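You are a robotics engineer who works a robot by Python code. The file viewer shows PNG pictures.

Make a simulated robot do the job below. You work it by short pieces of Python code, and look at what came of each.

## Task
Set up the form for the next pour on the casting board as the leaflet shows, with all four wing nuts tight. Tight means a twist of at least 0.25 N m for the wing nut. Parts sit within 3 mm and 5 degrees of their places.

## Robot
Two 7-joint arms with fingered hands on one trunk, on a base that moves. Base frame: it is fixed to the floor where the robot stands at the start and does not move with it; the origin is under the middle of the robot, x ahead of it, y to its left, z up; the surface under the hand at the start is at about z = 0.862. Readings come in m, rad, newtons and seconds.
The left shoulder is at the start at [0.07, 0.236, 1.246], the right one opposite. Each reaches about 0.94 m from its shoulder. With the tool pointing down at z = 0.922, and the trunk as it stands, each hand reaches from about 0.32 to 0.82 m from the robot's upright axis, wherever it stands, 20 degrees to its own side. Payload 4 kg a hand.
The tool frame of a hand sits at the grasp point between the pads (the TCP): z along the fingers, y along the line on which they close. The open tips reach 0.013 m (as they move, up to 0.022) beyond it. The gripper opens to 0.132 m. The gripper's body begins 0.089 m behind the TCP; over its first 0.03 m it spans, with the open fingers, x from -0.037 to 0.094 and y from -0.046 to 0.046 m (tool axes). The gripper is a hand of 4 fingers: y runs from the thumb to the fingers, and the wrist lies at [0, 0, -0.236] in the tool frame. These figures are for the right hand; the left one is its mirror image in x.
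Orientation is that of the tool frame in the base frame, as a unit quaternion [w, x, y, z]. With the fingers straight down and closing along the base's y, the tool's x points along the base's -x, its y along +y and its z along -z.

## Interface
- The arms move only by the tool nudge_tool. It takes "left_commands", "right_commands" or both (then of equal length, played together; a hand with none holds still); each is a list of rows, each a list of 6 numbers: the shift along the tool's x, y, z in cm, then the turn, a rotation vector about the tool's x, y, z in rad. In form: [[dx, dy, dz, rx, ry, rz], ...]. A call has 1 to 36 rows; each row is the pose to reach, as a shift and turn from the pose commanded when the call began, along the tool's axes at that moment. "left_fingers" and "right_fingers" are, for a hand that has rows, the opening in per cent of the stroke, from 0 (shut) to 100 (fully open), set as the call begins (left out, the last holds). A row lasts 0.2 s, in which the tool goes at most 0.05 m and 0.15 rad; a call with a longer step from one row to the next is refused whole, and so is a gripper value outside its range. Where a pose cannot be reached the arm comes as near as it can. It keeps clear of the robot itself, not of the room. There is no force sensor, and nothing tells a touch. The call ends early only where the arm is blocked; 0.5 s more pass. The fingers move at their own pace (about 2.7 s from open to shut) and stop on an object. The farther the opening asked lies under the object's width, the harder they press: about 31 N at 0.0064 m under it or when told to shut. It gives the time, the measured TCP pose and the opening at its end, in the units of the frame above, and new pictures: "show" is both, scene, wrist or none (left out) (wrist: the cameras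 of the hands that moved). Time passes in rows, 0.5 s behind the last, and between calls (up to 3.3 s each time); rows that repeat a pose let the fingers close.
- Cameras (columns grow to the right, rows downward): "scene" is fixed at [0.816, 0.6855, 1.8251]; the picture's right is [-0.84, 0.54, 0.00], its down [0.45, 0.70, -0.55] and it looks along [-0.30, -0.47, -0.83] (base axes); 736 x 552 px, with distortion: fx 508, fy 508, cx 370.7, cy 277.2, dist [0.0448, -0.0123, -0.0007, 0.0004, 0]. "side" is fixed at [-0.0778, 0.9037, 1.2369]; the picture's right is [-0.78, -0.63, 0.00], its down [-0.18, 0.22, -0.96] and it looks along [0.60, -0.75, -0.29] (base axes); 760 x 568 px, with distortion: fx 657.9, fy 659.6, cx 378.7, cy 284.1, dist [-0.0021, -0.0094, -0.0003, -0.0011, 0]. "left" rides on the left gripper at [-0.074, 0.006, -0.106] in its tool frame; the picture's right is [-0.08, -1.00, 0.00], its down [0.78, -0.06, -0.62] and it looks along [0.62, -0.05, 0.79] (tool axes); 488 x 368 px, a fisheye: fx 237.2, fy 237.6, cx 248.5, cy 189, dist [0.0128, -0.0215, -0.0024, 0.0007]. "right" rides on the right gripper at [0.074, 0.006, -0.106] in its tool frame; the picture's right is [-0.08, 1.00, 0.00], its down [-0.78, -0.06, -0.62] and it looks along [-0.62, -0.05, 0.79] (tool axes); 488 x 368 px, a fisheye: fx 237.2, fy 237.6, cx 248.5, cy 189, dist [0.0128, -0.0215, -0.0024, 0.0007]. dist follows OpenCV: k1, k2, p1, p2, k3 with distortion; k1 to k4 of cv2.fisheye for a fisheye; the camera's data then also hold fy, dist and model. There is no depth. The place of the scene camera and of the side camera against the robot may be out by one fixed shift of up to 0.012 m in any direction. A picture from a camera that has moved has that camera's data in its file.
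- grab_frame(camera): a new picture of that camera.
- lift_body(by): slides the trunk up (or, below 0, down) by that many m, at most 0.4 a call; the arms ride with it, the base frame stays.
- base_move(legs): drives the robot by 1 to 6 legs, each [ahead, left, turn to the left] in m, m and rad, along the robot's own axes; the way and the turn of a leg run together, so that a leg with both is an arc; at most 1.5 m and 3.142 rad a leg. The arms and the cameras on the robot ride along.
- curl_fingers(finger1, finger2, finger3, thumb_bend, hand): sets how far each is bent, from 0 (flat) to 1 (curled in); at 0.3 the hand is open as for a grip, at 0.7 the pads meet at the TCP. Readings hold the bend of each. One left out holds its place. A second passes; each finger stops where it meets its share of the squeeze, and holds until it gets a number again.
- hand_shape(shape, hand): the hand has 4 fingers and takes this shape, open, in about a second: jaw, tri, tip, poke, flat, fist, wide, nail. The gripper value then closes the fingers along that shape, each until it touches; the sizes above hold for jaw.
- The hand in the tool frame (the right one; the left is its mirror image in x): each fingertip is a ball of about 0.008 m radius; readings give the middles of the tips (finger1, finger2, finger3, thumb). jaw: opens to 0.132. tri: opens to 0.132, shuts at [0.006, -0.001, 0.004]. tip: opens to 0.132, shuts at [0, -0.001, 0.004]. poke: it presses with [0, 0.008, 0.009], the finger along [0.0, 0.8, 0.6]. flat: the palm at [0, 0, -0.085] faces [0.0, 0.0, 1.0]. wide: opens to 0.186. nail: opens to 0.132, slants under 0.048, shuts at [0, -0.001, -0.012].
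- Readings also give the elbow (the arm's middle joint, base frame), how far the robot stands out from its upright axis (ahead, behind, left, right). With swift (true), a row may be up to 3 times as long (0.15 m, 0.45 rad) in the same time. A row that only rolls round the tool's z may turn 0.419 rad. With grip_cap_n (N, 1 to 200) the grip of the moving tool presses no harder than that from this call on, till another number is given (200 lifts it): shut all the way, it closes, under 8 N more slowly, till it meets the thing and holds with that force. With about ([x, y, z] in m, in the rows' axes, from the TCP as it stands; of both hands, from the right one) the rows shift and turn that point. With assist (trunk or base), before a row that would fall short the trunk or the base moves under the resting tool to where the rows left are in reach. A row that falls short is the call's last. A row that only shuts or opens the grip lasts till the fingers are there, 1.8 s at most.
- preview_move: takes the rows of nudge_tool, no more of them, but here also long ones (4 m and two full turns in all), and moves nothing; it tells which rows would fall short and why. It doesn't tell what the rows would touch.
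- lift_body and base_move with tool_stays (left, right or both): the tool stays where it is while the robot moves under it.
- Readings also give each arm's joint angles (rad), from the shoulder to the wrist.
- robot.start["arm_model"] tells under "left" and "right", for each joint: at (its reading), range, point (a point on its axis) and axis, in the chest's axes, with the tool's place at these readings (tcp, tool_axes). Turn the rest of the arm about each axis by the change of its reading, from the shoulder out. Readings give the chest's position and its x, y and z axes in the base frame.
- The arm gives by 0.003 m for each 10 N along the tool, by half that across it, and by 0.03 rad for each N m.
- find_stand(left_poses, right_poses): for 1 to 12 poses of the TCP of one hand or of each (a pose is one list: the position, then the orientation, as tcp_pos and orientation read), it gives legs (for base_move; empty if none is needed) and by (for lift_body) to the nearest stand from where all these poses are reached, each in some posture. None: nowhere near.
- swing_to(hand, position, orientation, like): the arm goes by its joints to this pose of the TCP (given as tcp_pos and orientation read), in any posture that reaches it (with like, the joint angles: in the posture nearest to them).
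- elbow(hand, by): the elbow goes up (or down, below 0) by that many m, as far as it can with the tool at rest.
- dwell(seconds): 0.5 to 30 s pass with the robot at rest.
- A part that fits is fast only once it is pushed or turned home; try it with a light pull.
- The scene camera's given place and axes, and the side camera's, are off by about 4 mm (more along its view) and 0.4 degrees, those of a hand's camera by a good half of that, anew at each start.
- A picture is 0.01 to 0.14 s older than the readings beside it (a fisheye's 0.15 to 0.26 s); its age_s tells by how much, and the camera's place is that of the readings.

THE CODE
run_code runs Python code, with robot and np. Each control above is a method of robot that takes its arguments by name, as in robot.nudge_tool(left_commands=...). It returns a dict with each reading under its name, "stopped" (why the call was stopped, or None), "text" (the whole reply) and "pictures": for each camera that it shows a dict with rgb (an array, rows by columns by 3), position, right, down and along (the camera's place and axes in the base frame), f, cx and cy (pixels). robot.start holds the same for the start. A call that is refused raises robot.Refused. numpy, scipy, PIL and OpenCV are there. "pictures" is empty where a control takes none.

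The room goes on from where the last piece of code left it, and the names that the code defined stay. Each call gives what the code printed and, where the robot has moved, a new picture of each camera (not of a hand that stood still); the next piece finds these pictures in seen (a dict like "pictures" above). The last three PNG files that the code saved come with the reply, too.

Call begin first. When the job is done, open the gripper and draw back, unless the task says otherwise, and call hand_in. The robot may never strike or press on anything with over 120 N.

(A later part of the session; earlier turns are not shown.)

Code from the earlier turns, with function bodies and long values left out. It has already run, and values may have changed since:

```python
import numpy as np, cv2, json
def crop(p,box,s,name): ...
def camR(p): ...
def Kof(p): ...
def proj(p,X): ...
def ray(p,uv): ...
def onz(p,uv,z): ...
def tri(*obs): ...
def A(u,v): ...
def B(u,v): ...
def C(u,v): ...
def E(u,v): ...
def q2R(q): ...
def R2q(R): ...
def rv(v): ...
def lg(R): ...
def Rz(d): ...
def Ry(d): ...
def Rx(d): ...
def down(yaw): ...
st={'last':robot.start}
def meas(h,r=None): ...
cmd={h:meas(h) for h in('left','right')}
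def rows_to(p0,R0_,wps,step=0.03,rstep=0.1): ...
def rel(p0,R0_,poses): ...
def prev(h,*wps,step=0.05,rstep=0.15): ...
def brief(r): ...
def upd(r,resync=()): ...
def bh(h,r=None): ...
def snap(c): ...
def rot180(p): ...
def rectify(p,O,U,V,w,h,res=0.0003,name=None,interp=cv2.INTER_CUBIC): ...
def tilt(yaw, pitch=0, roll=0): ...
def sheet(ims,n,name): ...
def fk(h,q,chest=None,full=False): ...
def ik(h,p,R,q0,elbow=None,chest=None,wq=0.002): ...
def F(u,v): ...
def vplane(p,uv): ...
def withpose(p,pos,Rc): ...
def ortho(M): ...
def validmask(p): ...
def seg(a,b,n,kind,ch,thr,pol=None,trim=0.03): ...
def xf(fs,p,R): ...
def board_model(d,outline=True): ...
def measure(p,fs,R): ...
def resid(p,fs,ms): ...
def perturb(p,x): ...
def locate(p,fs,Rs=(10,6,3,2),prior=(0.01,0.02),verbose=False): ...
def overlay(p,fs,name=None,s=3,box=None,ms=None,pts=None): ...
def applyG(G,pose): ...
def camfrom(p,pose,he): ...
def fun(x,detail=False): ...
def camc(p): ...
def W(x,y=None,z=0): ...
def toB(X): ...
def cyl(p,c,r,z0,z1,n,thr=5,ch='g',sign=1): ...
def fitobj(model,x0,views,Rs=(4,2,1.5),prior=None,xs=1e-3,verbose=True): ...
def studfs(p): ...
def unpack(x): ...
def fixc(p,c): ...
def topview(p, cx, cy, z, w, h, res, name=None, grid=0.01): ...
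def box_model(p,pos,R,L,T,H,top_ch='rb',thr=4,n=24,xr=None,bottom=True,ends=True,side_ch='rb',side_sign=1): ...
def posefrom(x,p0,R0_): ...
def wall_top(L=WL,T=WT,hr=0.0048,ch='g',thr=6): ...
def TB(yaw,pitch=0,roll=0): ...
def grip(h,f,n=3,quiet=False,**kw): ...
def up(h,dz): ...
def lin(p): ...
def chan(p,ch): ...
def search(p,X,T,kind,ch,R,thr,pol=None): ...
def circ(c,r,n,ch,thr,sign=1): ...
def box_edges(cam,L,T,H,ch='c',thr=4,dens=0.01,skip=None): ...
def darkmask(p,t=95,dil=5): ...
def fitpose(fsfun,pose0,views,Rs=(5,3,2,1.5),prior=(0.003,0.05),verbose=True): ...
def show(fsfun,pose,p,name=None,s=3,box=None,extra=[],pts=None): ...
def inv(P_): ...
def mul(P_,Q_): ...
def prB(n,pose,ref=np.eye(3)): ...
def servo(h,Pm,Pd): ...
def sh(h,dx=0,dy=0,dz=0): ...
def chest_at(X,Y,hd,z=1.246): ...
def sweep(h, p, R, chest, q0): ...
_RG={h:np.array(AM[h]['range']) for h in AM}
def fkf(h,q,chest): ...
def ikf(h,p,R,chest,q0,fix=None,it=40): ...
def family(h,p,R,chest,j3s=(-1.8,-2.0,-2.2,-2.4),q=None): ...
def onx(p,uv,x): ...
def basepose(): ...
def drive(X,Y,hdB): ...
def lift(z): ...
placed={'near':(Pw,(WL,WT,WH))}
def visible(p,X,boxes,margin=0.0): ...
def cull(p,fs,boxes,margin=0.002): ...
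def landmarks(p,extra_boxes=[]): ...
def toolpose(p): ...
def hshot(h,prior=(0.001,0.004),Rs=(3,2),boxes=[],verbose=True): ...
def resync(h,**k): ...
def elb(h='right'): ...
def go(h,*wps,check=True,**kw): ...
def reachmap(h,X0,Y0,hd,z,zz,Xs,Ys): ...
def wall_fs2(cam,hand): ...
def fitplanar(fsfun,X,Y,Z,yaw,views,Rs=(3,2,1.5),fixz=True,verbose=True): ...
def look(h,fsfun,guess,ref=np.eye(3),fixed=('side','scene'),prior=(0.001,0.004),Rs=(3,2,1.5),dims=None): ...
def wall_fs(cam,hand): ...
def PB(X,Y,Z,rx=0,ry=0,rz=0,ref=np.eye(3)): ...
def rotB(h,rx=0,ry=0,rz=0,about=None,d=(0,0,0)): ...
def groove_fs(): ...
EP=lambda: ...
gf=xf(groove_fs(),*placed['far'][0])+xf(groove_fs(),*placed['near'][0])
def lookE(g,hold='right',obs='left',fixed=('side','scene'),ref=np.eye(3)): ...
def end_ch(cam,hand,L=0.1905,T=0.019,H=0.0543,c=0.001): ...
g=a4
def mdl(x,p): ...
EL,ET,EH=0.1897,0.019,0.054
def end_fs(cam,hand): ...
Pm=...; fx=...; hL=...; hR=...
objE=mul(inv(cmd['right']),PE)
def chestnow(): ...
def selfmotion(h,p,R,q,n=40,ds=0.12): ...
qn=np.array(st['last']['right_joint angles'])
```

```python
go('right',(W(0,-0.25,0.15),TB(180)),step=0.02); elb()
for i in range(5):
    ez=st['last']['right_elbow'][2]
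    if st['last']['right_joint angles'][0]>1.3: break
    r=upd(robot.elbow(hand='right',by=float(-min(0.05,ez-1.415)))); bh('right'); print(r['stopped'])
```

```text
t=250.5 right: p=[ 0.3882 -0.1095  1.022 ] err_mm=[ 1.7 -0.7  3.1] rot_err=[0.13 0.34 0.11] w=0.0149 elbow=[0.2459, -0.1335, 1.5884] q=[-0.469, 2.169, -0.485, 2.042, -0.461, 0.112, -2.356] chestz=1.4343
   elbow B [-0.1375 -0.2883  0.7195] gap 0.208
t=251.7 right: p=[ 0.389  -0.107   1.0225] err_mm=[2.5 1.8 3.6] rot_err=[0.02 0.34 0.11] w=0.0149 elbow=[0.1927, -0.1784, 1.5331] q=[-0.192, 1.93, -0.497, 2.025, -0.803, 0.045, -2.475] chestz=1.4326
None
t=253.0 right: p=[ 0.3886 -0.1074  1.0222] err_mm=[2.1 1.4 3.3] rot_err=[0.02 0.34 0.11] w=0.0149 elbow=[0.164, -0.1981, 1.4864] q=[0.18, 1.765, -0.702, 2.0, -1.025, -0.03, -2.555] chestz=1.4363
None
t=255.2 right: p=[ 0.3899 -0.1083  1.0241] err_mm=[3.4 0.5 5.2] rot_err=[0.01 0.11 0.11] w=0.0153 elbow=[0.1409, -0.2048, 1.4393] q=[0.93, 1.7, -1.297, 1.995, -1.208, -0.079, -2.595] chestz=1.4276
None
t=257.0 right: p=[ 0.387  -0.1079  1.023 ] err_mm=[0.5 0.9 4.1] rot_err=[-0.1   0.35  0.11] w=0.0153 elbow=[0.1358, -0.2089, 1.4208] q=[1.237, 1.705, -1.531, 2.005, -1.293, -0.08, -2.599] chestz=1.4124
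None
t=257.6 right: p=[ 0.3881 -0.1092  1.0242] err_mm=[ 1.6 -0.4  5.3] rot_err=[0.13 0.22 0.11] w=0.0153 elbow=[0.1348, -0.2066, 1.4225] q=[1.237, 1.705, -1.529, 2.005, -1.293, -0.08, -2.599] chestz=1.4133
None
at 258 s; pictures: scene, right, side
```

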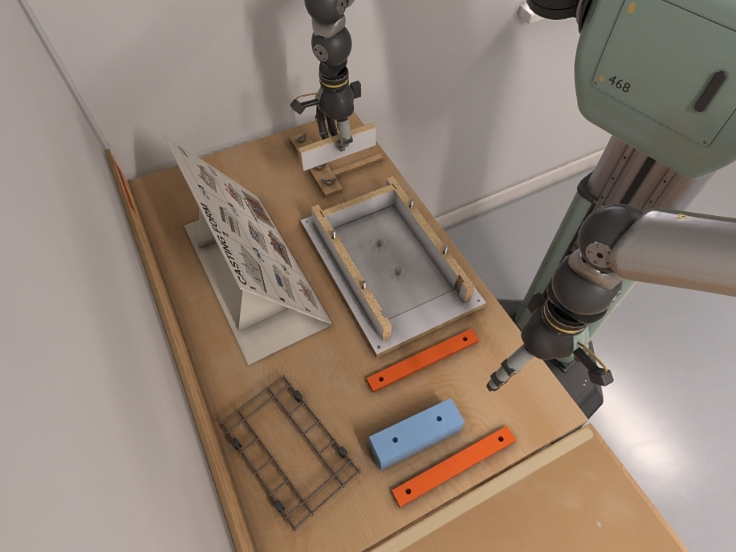

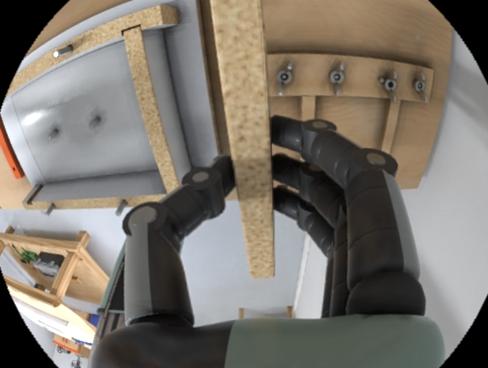

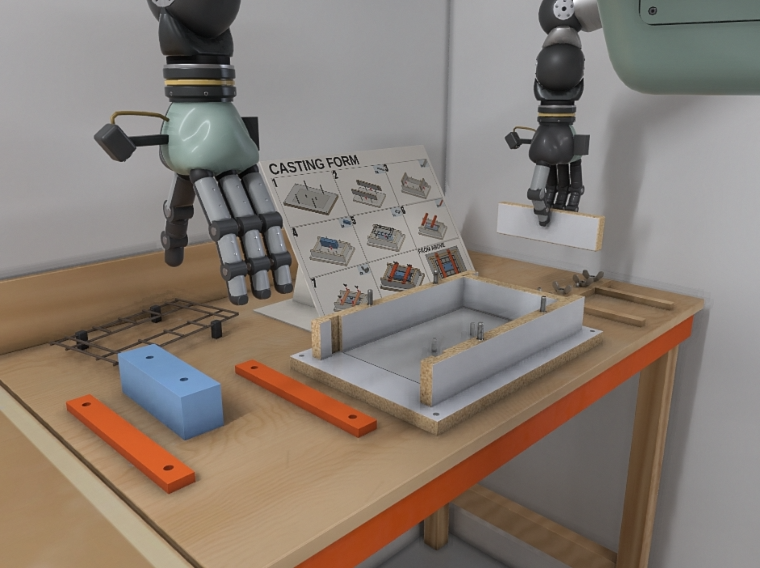

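```python
go('right',(W(0,-0.10,0.14),TB(180)),step=0.02); elb()
go('right',(W(0,0.149,0.135),TB(180)),step=0.02); elb()
go('right',(W(0,0.149,0.108),TB(180)),step=0.01,hold=2)
hR=resync('right',boxes=[(mul(cmd['right'],objE),(EL,ET,EH))]); bh('right')
go('left',(W(0.0,0.30,0.115),TB(90,12)),hold=3)
hL=resync('left',boxes=[(mul(cmd['right'],objE),(EL,ET,EH))]); bh('left')
g=mul(cmd['right'],objE); prB('guess',g)
g=fitpose(end_fs,g,[hL,hR],Rs=(6,4,3,2)); prB('first',g)
Pm,hL,hR,fx=lookE(g)
show(end_fs,Pm,hL,'a.png',s=5,box=(110,120,380,300),extra=gf)
show(end_fs,Pm,fx[0],'b.png',s=6); show(end_fs,Pm,fx[1],'c.png',s=6)
```

```text
t=259.7 right: p=[0.4019 0.0421 1.0133] err_mm=[0.8 1.6 4.4] rot_err=[0.01 0.23 0.11] w=0.0153 elbow=[0.2352, -0.175, 1.3866] q=[1.229, 1.389, -1.517, 2.197, -1.377, -0.215, -2.103] chestz=1.4176
   elbow B [-0.1441 -0.3307  0.5177] gap 0.165
t=263.2 right: p=[0.4245 0.2903 1.0077] err_mm=[-1.   2.   3.8] rot_err=[0.01 0.23 0.11] w=0.015 elbow=[0.4227, 0.021, 1.4121] q=[1.585, 0.585, -1.922, 2.061, -1.26, -0.148, -1.438] chestz=1.4188
   elbow B [ 0.0234 -0.1173  0.5432] gap 0.379
t=264.3 right: p=[0.4243 0.2895 0.9797] err_mm=[-1.2  1.2  2.8] rot_err=[0.01 0.23 0.11] w=0.015 elbow=[0.4259, 0.0255, 1.3948] q=[1.531, 0.572, -1.948, 2.014, -1.222, -0.197, -1.478] chestz=1.4188
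132 (68, 0.0869670064170005) [-0.3  2.3  2. ] [-0.09  0.35  0.11]
t=264.3 right: p=[0.4243 0.2895 0.9797] err_mm=[-0.2 -0.8  0.4] rot_err=[ 0.1  -0.13 -0.  ] w=0.015 elbow=[0.4259, 0.0255, 1.3948] q=[1.531, 0.572, -1.948, 2.014, -1.222, -0.197, -1.478] chestz=1.4188
t=266.0 left: p=[0.4412 0.4355 0.9824] err_mm=[ 0.9 -3.  -1.5] rot_err=[ 0.38  0.11 -0.19] w=0.1312 elbow=[0.3479, 0.7304, 1.4202] q=[1.606, 0.291, -2.053, 1.756, -0.909, 0.024, -0.386] chestz=1.4245
133 (123, 0.23109617632693147) [-3.5 -5.3  0. ] [ 0.74 -0.52  0.51]
t=266.0 left: p=[0.4412 0.4355 0.9824] err_mm=[ 2.8  1.1 -0.3] rot_err=[-0.36  0.63 -0.69] w=0.1312 elbow=[0.3479, 0.7304, 1.4202] q=[1.606, 0.291, -2.053, 1.756, -0.909, 0.024, -0.386] chestz=1.4245
guess [ -1.11 151.9  123.89] rot(B) [-0.13  0.34  0.11]
fit [(71, 0.28), (34, 0.18)]
first [ -0.19 150.91 122.54] rot(B) [ 0.07 -0.87  0.36]
134 (132, 0.25159753409870955) [-0.  -0.1  0. ] [ 0.01 -0.01  0.  ]
135 (76, 0.10545811659960505) [-0.1  0.  -0.1] [0.02 0.02 0.08]
obs   [ -0.25 148.6  121.63] rot(B) [ 1.41 -1.1   0.95]
own   [ -0.19 150.91 121.56] rot(B) [ 0.07 -0.93  0.46]
fit [(71, 0.27), (32, 0.21)]
l+r   [ -0.25 150.84 122.46] rot(B) [ 0.15 -0.88  0.46]
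fixed [  0.63 151.   122.59] rot(B) [ 0.84 -0.45  0.53]
fit [(71, 0.32), (31, 0.2), (72, 0.25), (66, 0.16)]
all   [  0.55 150.83 122.56] rot(B) [ 0.78 -0.67  0.46]
bottom ends [array([-93.7, 150.8,  67.5]), array([ 96. , 152.3,  69.7])]
at 266 s; pictures: scene, right, left, side, a.png, b.png, c.png
```

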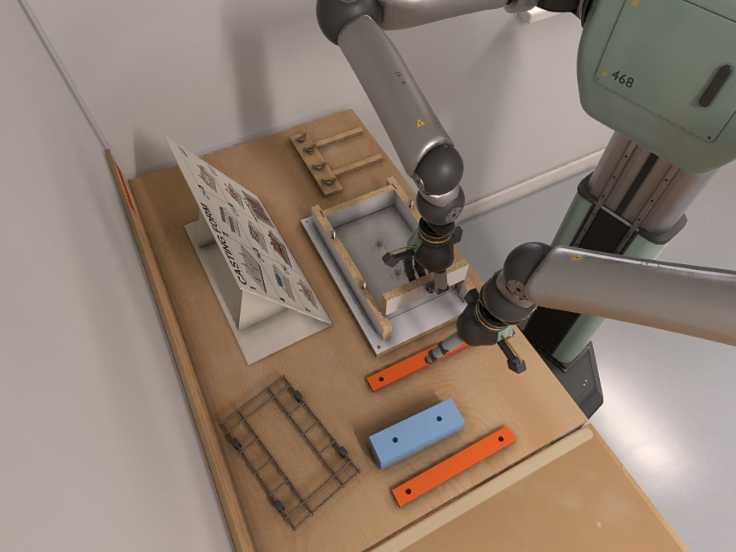

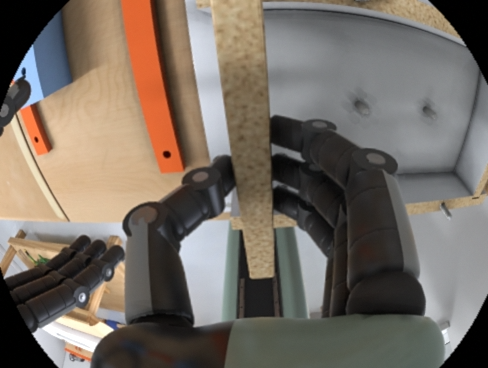

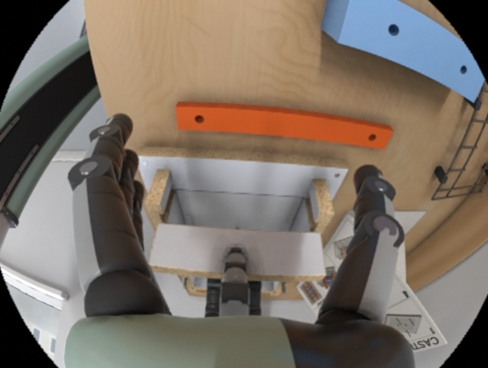

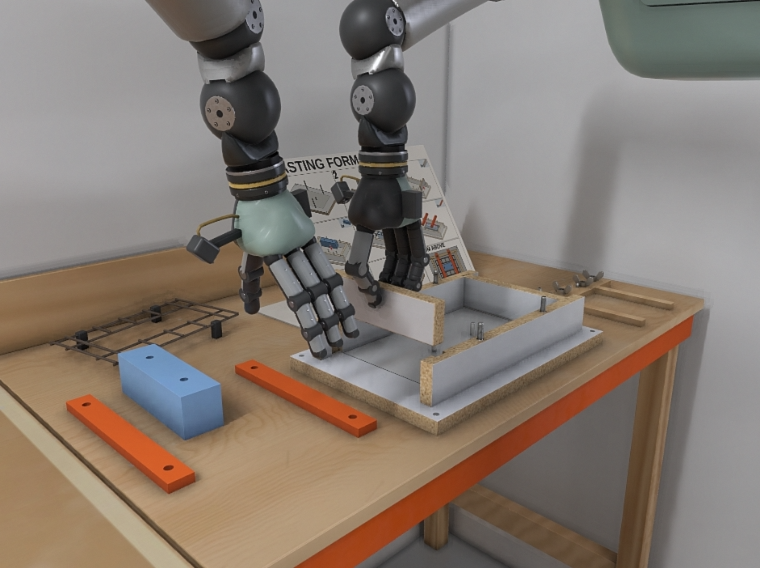

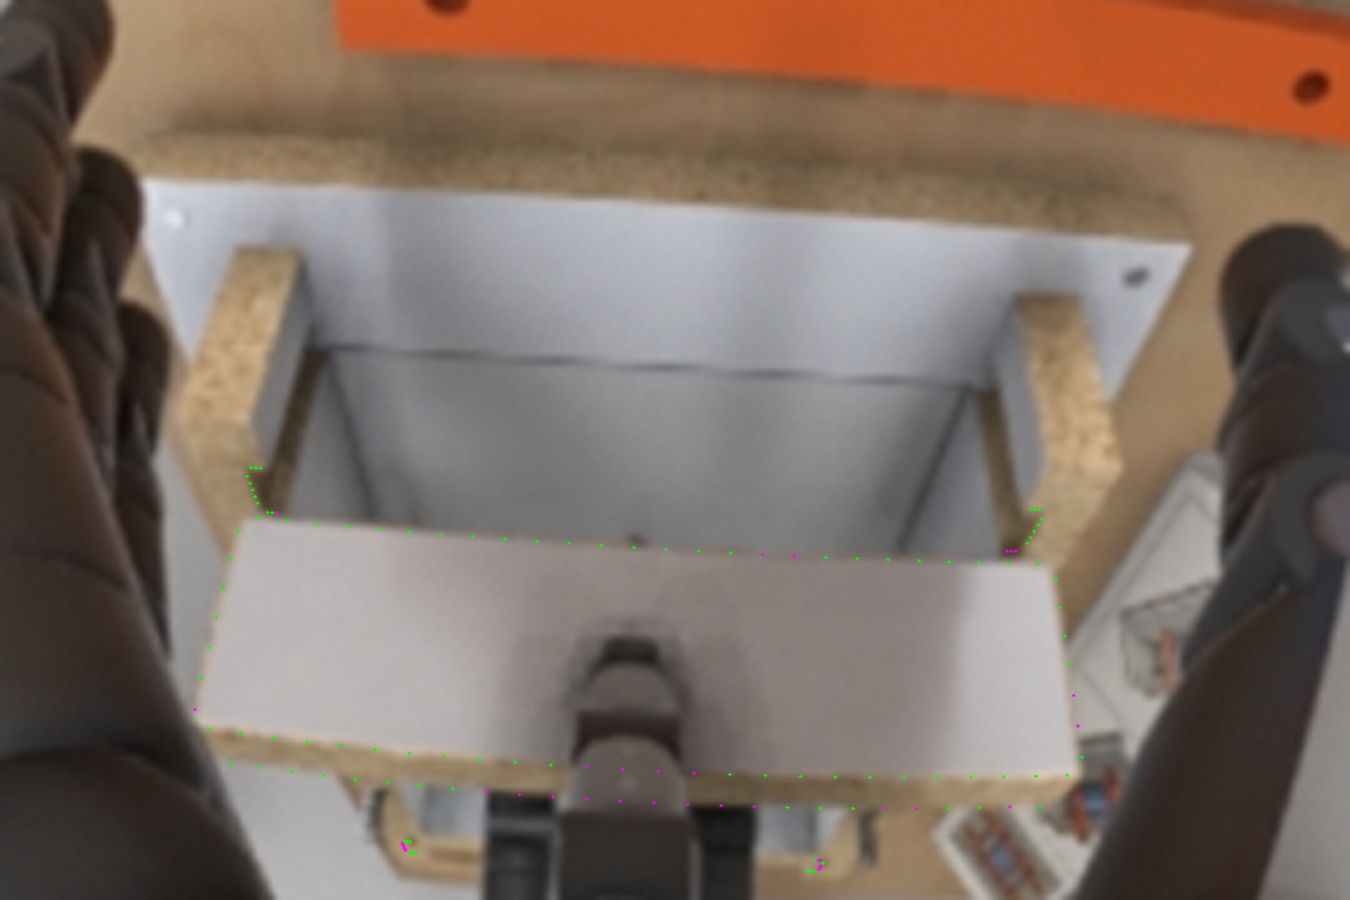

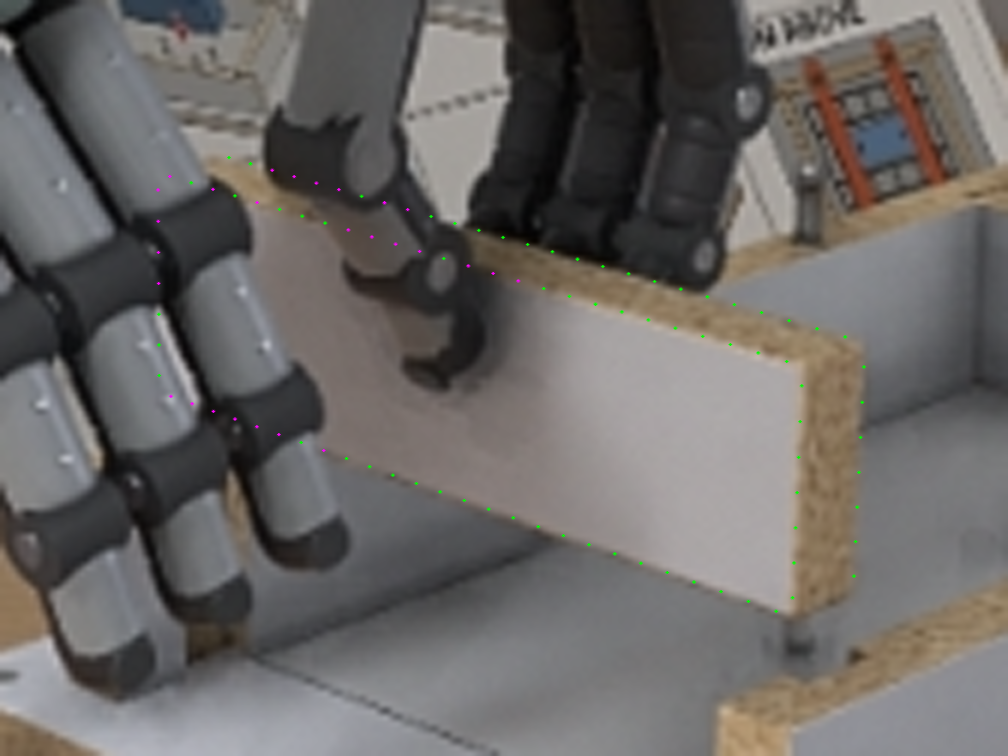

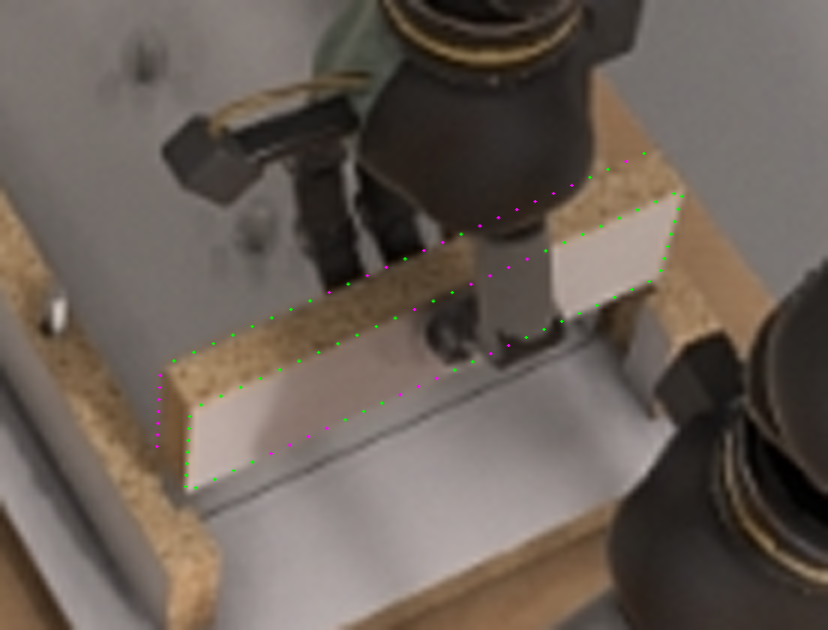

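```python
Pm=PB(0.6,150.9,122.5,0.8,-0.5,0.5); Pd=PB(0.85,149.2,111.5,0,0,0.24)
go('right',servo('right',Pm,Pd),step=0.005,rstep=0.02,hold=3)
cmd['left']=(cmd['left'][0]+np.array([0.0015,0.001,0]),rv(np.radians([-0.2,0.35,-0.4]))@cmd['left'][1])
Pm,hL,hR,fx=lookE(Pd)
show(end_fs,Pm,hL,'a.png',s=5,box=(110,120,380,300),extra=gf+landmarks(hL,[(Pm,(EL,ET,EH))]))
show(end_fs,Pm,fx[0],'b.png',s=7,extra=gf[:3]+gf[6:9],box=(320,260,480,380)); show(end_fs,Pm,fx[1],'c.png',s=8,extra=gf,box=(360,250,490,345))
```

```text
t=267.3 right: p=[0.4236 0.2875 0.9695] err_mm=[-0.9 -0.9  1.2] rot_err=[-0.15  0.04  0.15] w=0.0149 elbow=[0.4227, 0.0304, 1.3919] q=[1.503, 0.559, -1.963, 1.976, -1.21, -0.204, -1.497] chestz=1.4245
138 (142, 0.2801333795090456) [ 0.3 -0.  -0.3] [-0.08 -0.06 -0.01]
139 (72, 0.10758699066204033) [-0.5  0.2 -0.1] [-0.07  0.08  0.36]
obs   [  0.58 146.98 110.73] rot(B) [0.42 0.3  0.09]
own   [  0.87 148.68 110.38] rot(B) [-0.   -0.03  0.21]
fit [(67, 0.24), (29, 0.18)]
l+r   [  0.62 148.67 111.42] rot(B) [-0.41  0.28  0.18]
fixed [  0.95 148.5  111.23] rot(B) [0.17 0.6  0.17]
fit [(69, 0.21), (29, 0.21), (70, 0.2), (61, 0.12)]
all   [  0.88 148.64 111.38] rot(B) [-0.04  0.4   0.21]
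bottom ends [array([-94.3, 148.3,  58. ]), array([ 95.4, 148.9,  56.7])]
at 267 s; pictures: scene, right, side, a.png, b.png, c.png
```

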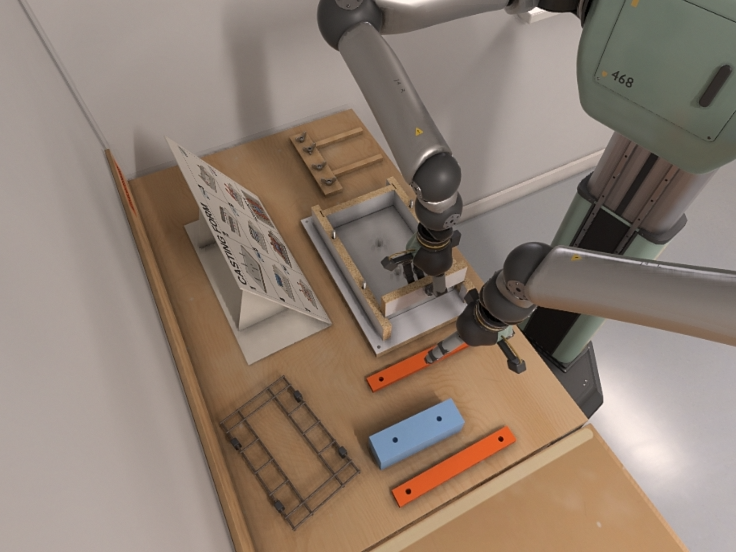

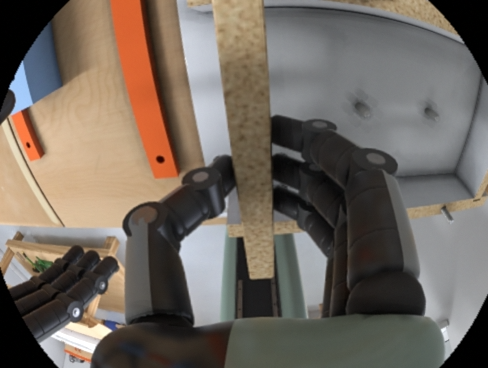

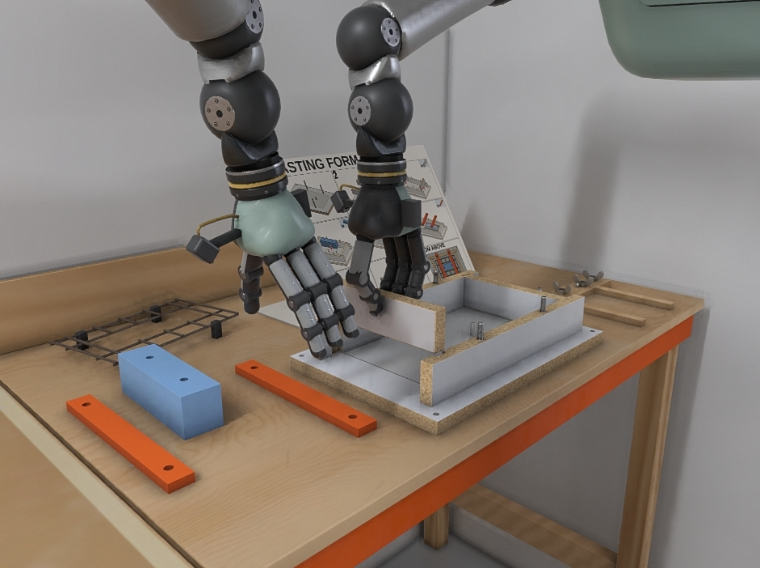

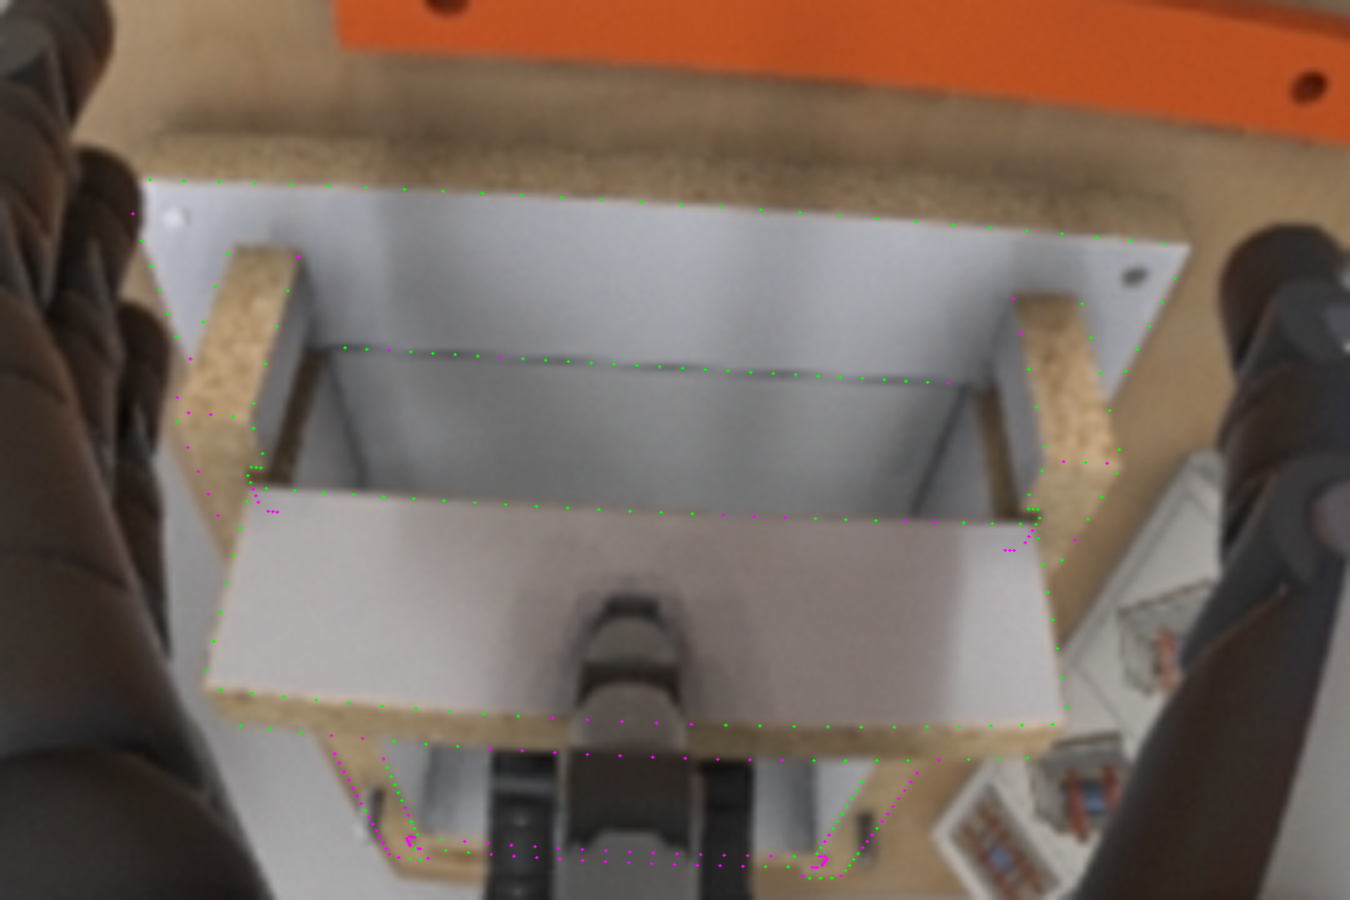

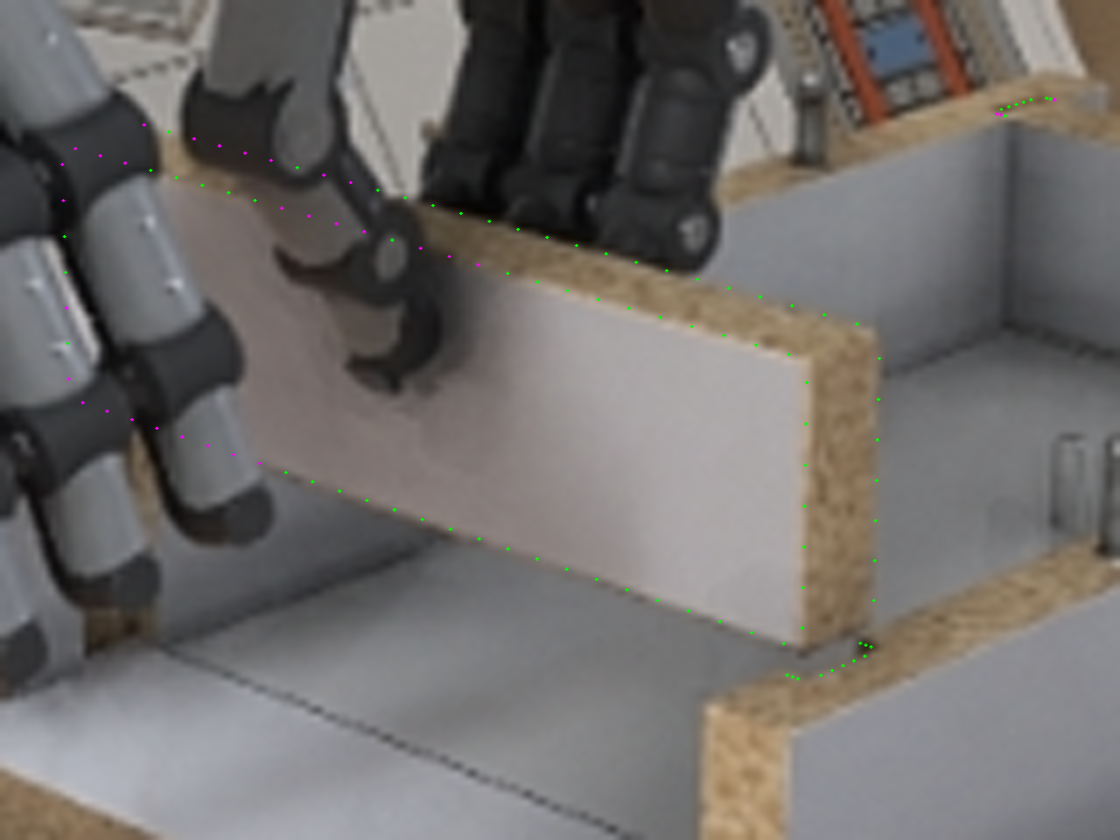

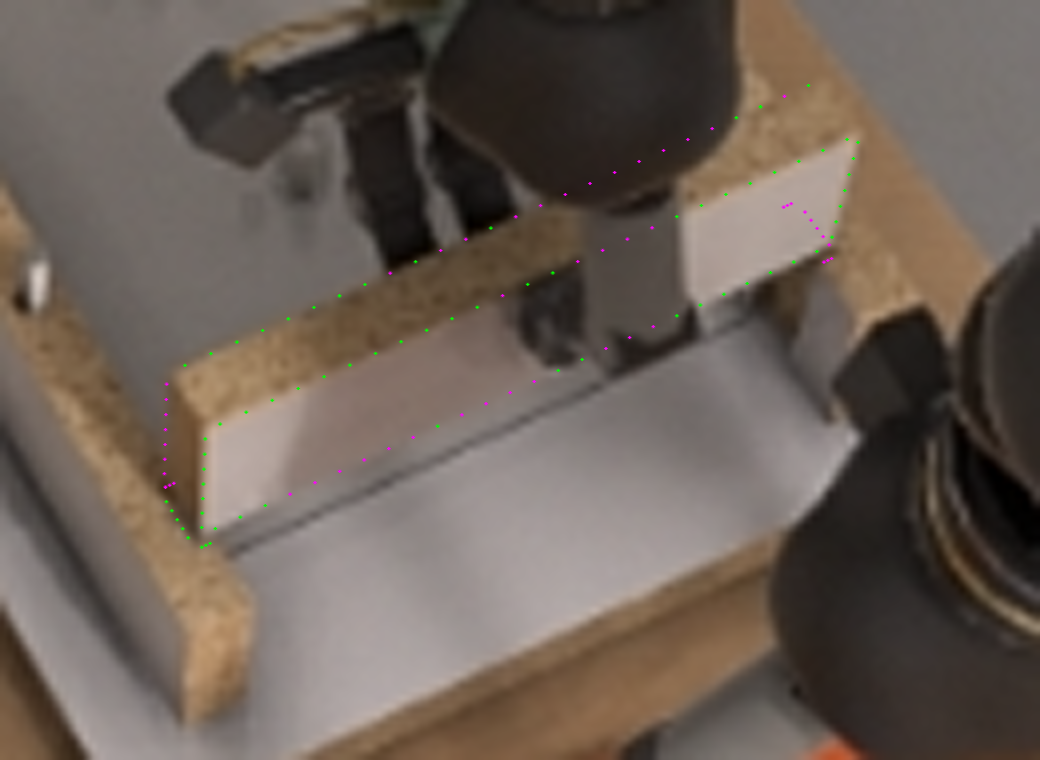

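```python
go('right',rotB('right',0,-0.2,0,about=W(0,0.149,0.057),d=(0.2,0.55,0)),hold=1,quiet=True)
go('right',sh('right',0,0,-7),step=0.0012,hold=1)
z=104.4
Pm,hL,hR,fx=lookE(PB(0.85,149.2,105,0,0,0.2))
if toB(Pm[0])[2]*1000<106.2:
    for dz in (15,18,17.2):
        go('right',sh('right',0,0,-dz),step=0.003,hold=1); z-=dz
        Pm,hL,hR,fx=lookE(PB(0.85,149.2,z,0,0,0.2))
        if toB(Pm[0])[2]*1000-z>2.5: print('held up'); break
show(end_fs,Pm,hL,'a.png',s=5,box=(110,120,380,300))
crop(fx[0],(300,280,480,420),7,'b.png')
```

```text
t=269.4 right: p=[0.4258 0.2884 0.9625] err_mm=[ 1.2 -0.5  1.2] rot_err=[-0.26 -0.1   0.38] w=0.0149 elbow=[0.4257, 0.0307, 1.3869] q=[1.491, 0.548, -1.97, 1.96, -1.203, -0.22, -1.503] chestz=1.4245
142 (162, 0.19378425799210858) [ 0.7  0.1 -0.7] [-0.17 -0.01 -0.1 ]
143 (69, 0.09890384687194645) [0.5 0.3 0.8] [-0.32  0.02  0.33]
obs   [  1.46 147.17 104.81] rot(B) [ 0.09 -0.13  0.13]
own   [  0.85 149.05 104.37] rot(B) [-0.   -0.05  0.16]
fit [(73, 0.19), (28, 0.27)]
l+r   [  1.78 148.96 105.63] rot(B) [-0.68 -0.17  0.13]
fixed [  1.99 148.96 104.85] rot(B) [ 0.08 -0.    0.24]
fit [(73, 0.29), (29, 0.24), (70, 0.3), (64, 0.19)]
all   [  1.89 148.98 105.41] rot(B) [-0.32 -0.17  0.14]
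bottom ends [array([-92.8, 148.4,  51.1]), array([ 96.9, 148.9,  51.7])]
t=270.7 right: p=[0.4249 0.2868 0.9467] err_mm=[ 0.3 -2.1  0.4] rot_err=[-0.26 -0.1   0.38] w=0.0149 elbow=[0.4246, 0.0342, 1.3787] q=[1.463, 0.543, -1.983, 1.932, -1.178, -0.243, -1.527] chestz=1.4245
146 (162, 0.224155396703676) [ 0.8  0.  -0.8] [-0.18 -0.02 -0.11]
147 (65, 0.09061436062577499) [0.3 0.1 1.1] [-0.32  0.02  0.3 ]
obs   [  1.19 146.6   89.77] rot(B) [ 0.04 -0.17  0.31]
own   [  0.86 148.85  89.54] rot(B) [ 0.   -0.08  0.06]
fit [(73, 0.27), (31, 0.28)]
l+r   [  0.96 148.81  90.84] rot(B) [-0.92  0.09  0.07]
fixed [  1.82 148.8   89.95] rot(B) [ 0.2  -0.13  0.35]
fit [(73, 0.4), (30, 0.22), (69, 0.28), (65, 0.25)]
all   [  1.57 148.76  90.47] rot(B) [-0.07 -0.24  0.09]
bottom ends [array([-93.1, 148.6,  36.1]), array([ 96.6, 148.8,  36.9])]
t=272.2 right: p=[0.4247 0.2884 0.9291] err_mm=[ 0.1 -0.5  0.8] rot_err=[-0.26 -0.1   0.38] w=0.0149 elbow=[0.4227, 0.0395, 1.3642] q=[1.428, 0.531, -1.998, 1.892, -1.148, -0.265, -1.557] chestz=1.4245
150 (154, 0.15957185299681115) [ 0.7  0.1 -0.9] [-0.22 -0.02 -0.12]
151 (66, 0.11273001910515151) [0.6 0.3 0.6] [-0.33  0.03  0.29]
obs   [  1.22 146.23  70.95] rot(B) [ 0.46 -0.07  0.14]
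own   [  0.85 149.41  68.09] rot(B) [-0.07  0.71  0.18]
fit [(71, 0.22), (26, 0.11)]
l+r   [  4.53 148.96  72.56] rot(B) [-0.36 -0.04  0.07]
fixed [  2.26 148.73  71.46] rot(B) [-0.37 -0.13  0.3 ]
fit [(69, 0.35), (26, 0.14), (64, 0.36), (65, 0.23)]
all   [  3.1  149.    72.13] rot(B) [-0.48 -0.2   0.07]
bottom ends [array([-91.6, 148.4,  17.8]), array([ 98.1, 148.7,  18.5])]
t=273.7 right: p=[0.4262 0.2883 0.9129] err_mm=[ 1.6 -0.6  1.8] rot_err=[-0.26 -0.1   0.38] w=0.015 elbow=[0.4218, 0.0422, 1.357] q=[1.398, 0.518, -2.011, 1.855, -1.122, -0.283, -1.583] chestz=1.4245
154 (149, 0.15392855223577132) [ 0.9 -0.2 -0.3] [-0.1  -0.   -0.16]
155 (59, 0.0914668052789239) [0.3 0.9 0.8] [-0.31 -0.    0.32]
obs   [  2.51 142.72  51.29] rot(B) [-0.05 -0.27  0.24]
own   [ -3.17 149.84  51.86] rot(B) [-0.01  0.03  0.22]
fit [(49, 0.33), (29, 0.19)]
l+r   [  2.28 149.46  55.71] rot(B) [-1.59 -0.4   0.12]
fixed [  3.14 149.59  55.66] rot(B) [-1.08 -0.79  0.69]
fit [(51, 0.3), (28, 0.16), (60, 0.24), (71, 0.26)]
all   [  2.96 149.48  55.64] rot(B) [-1.27 -0.23  0.18]
bottom ends [array([-91.7, 148. ,   1.3]), array([ 98. , 148.6,   2. ])]
at 274 s; pictures: scene, right, side, a.png, b.png
```

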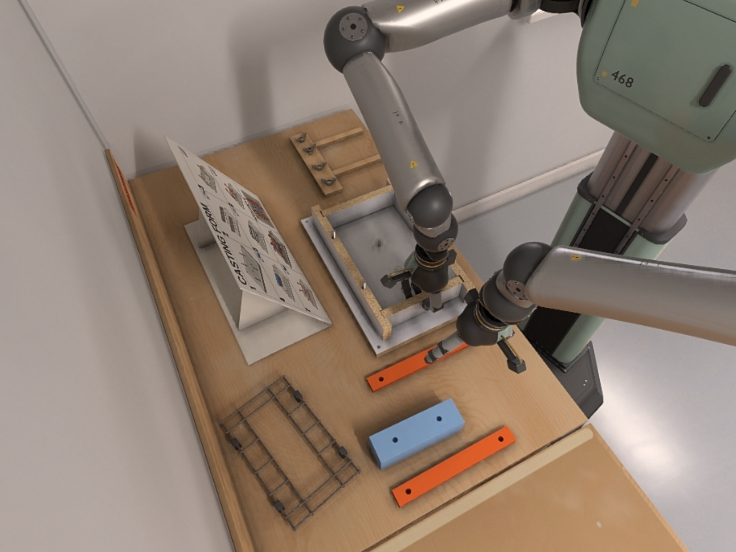

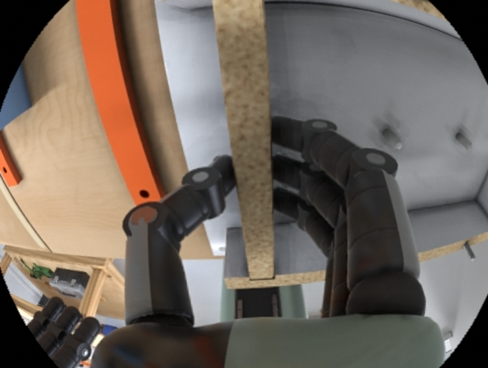

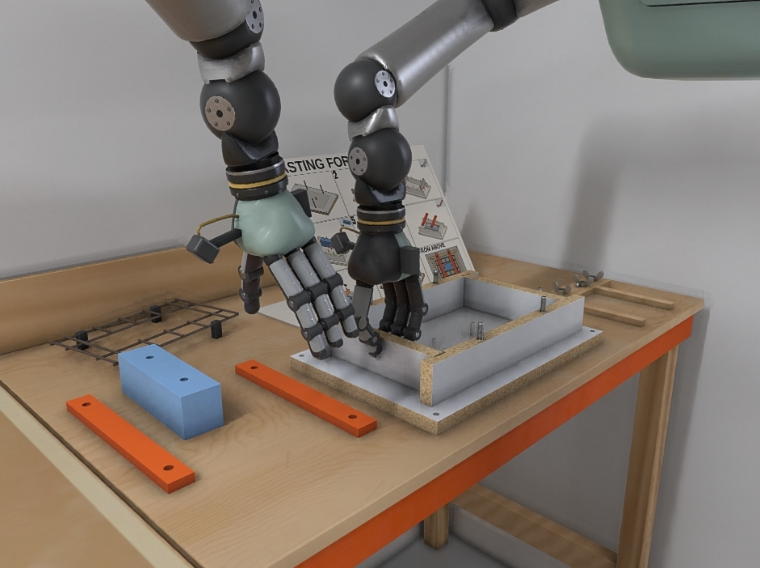

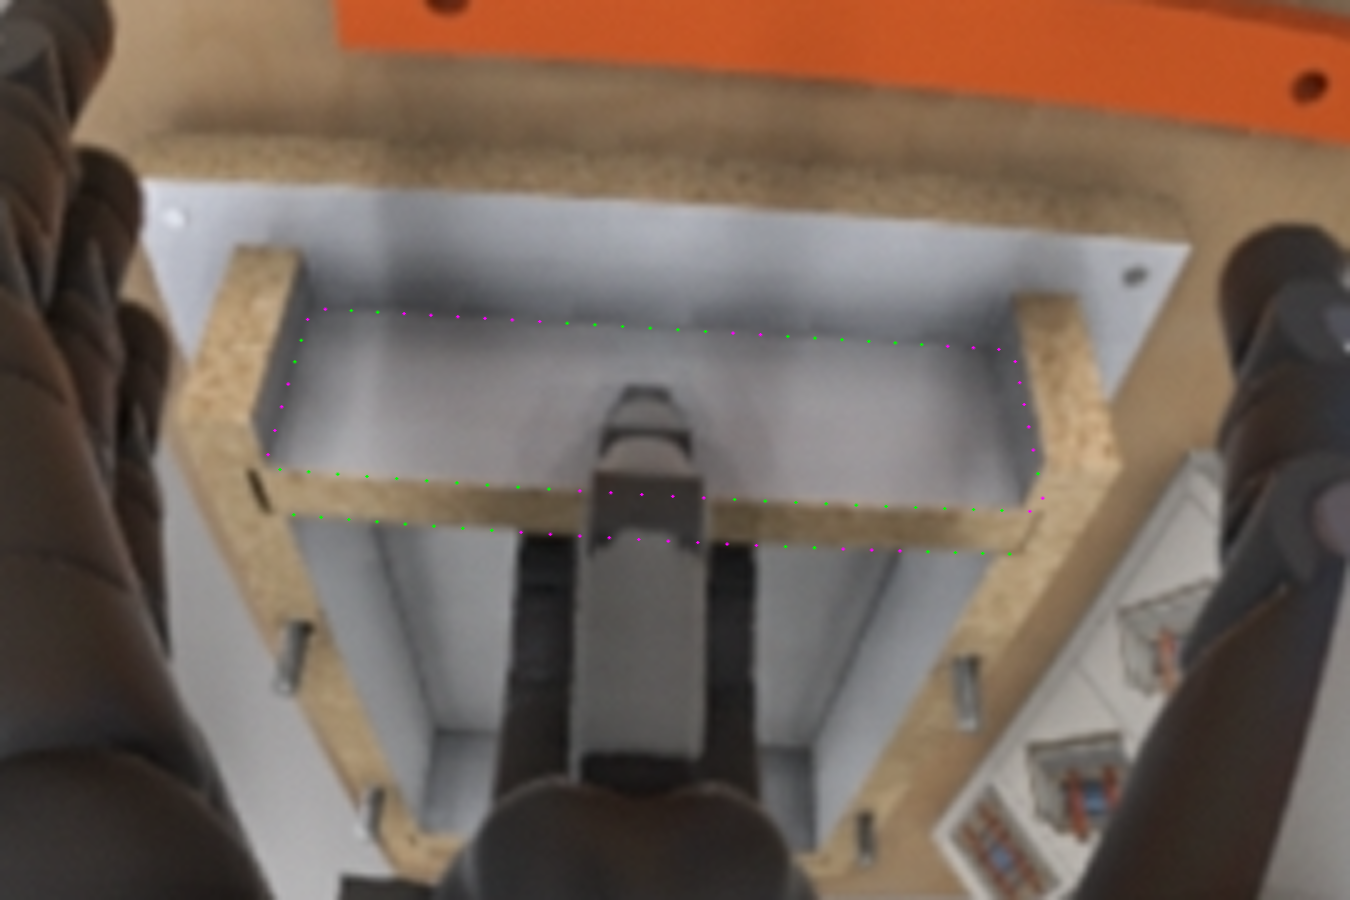

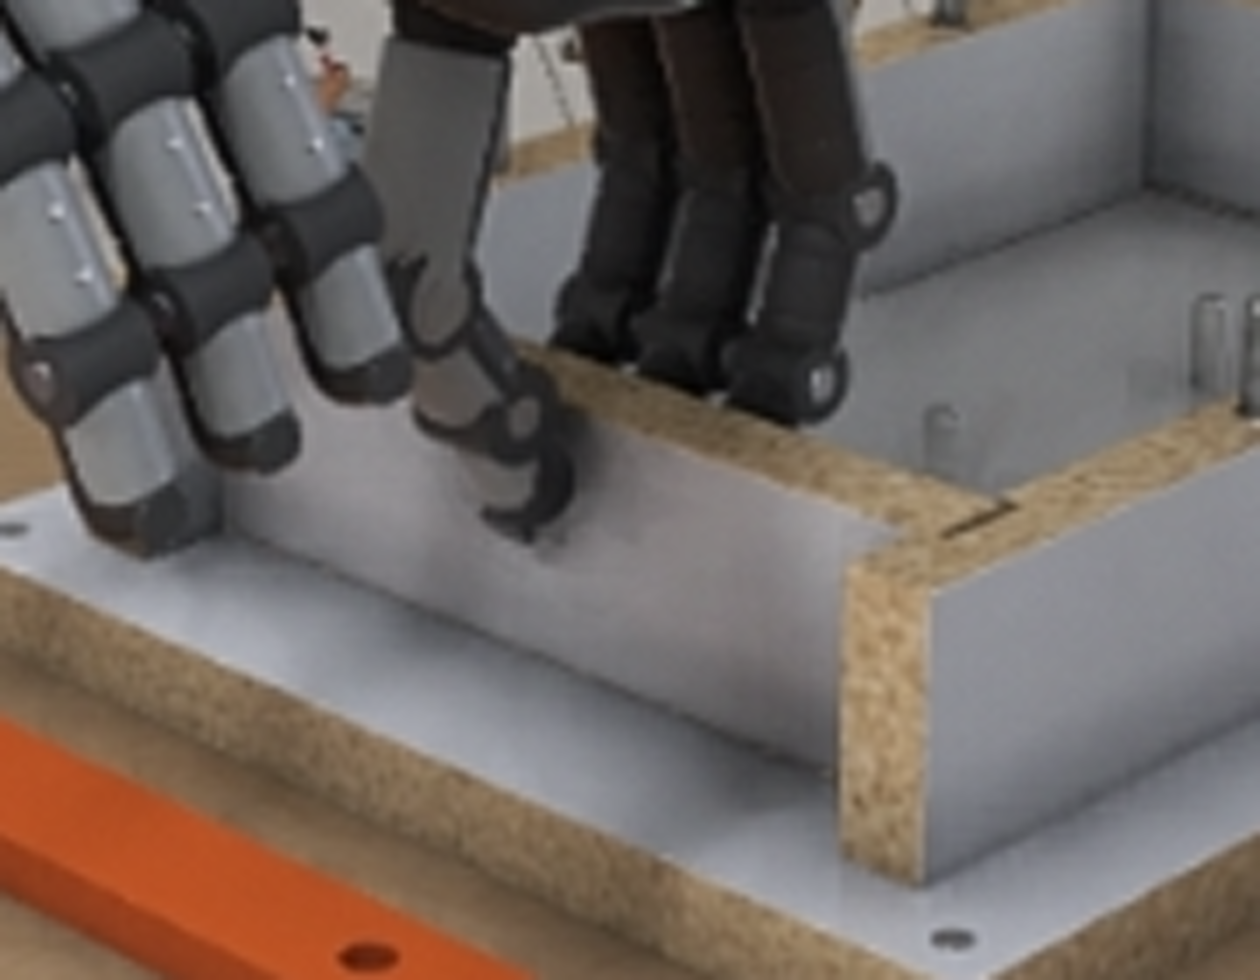

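```python
go('right',sh('right',-1.7,0,0),hold=1,quiet=True)
go('right',sh('right',0,0,-1.5),hold=1)
grip('right',25,n=4)
go('right',sh('right',0,0,100),step=0.02,quiet=True)
go('right',(W(0.0,-0.02,0.16),TB(130)),(W(0.0,-0.22,0.17),TB(90)),quiet=True); elb()
placed['endL']=(PB(1.0,149.2,54.1,0,0,0.24),(EL,ET,EH))
go('left',(W(0.0,0.07,0.16),TB(90,-12)),hold=3); vG=resync('left')
topview(vG,0,0.0,0.0543,0.42,0.28,0.0003,'a.png')
crop(fixc(snap('side'),'side'),(280,250,620,450),4,'b.png')
```

```text
t=274.8 right: p=[0.422  0.2883 0.9121] err_mm=[-0.9 -0.8  2.5] rot_err=[-0.26 -0.1   0.38] w=0.0151 elbow=[0.4229, 0.0404, 1.3563] q=[1.396, 0.52, -2.011, 1.861, -1.121, -0.288, -1.58] chestz=1.4245
w 0.0329 [[0.0221, 0.0234, 0.0056], [-0.0004, 0.0244, 0.0053], [-0.0236, 0.0239, 0.0054], [0.0008, -0.0261, 0.0036]] [0.61, 0.6, 0.6, 0.6]
   elbow B [-0.2367 -0.3698  0.5456] gap 0.126
left hand would fall short: row 5 (row 5: joint 2, 5 at its end (1 is at the shoulder); short by 0.05 m and 0.087 rad; no clear posture reaches the last pose from here; it does with the base 0.0 m ahead and -0.1 to the left; it does with the tool turned by [-0.209, -0.157, -0.035] rad about the base axes; with assist the robot looks for a place from which the rows are in reach)
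left fingertips at the last pose, as now bent (base frame): [[0.347, 0.241, 1.03], [0.344, 0.219, 1.025], [0.342, 0.196, 1.021], [0.493, 0.203, 1.027]]
Traceback (most recent call last):
  File "code71", line 8, in <module>
    go('left',(W(0.0,0.07,0.16),TB(90,-12)),hold=3); vG=resync('left')
    ~~^^^^^^^^^^^^^^^^^^^^^^^^^^^^^^^^^^^^^^^^^^^^^
  File "code37", line 10, in go
    if 'every row' not in t: print(t); raise RuntimeError('not in reach; nothing moved')
                                       ^^^^^^^^^^^^^^^^^^^^^^^^^^^^^^^^^^^^^^^^^^^^^^^^^
RuntimeError: not in reach; nothing moved
at 283 s; pictures: scene, right, side
```

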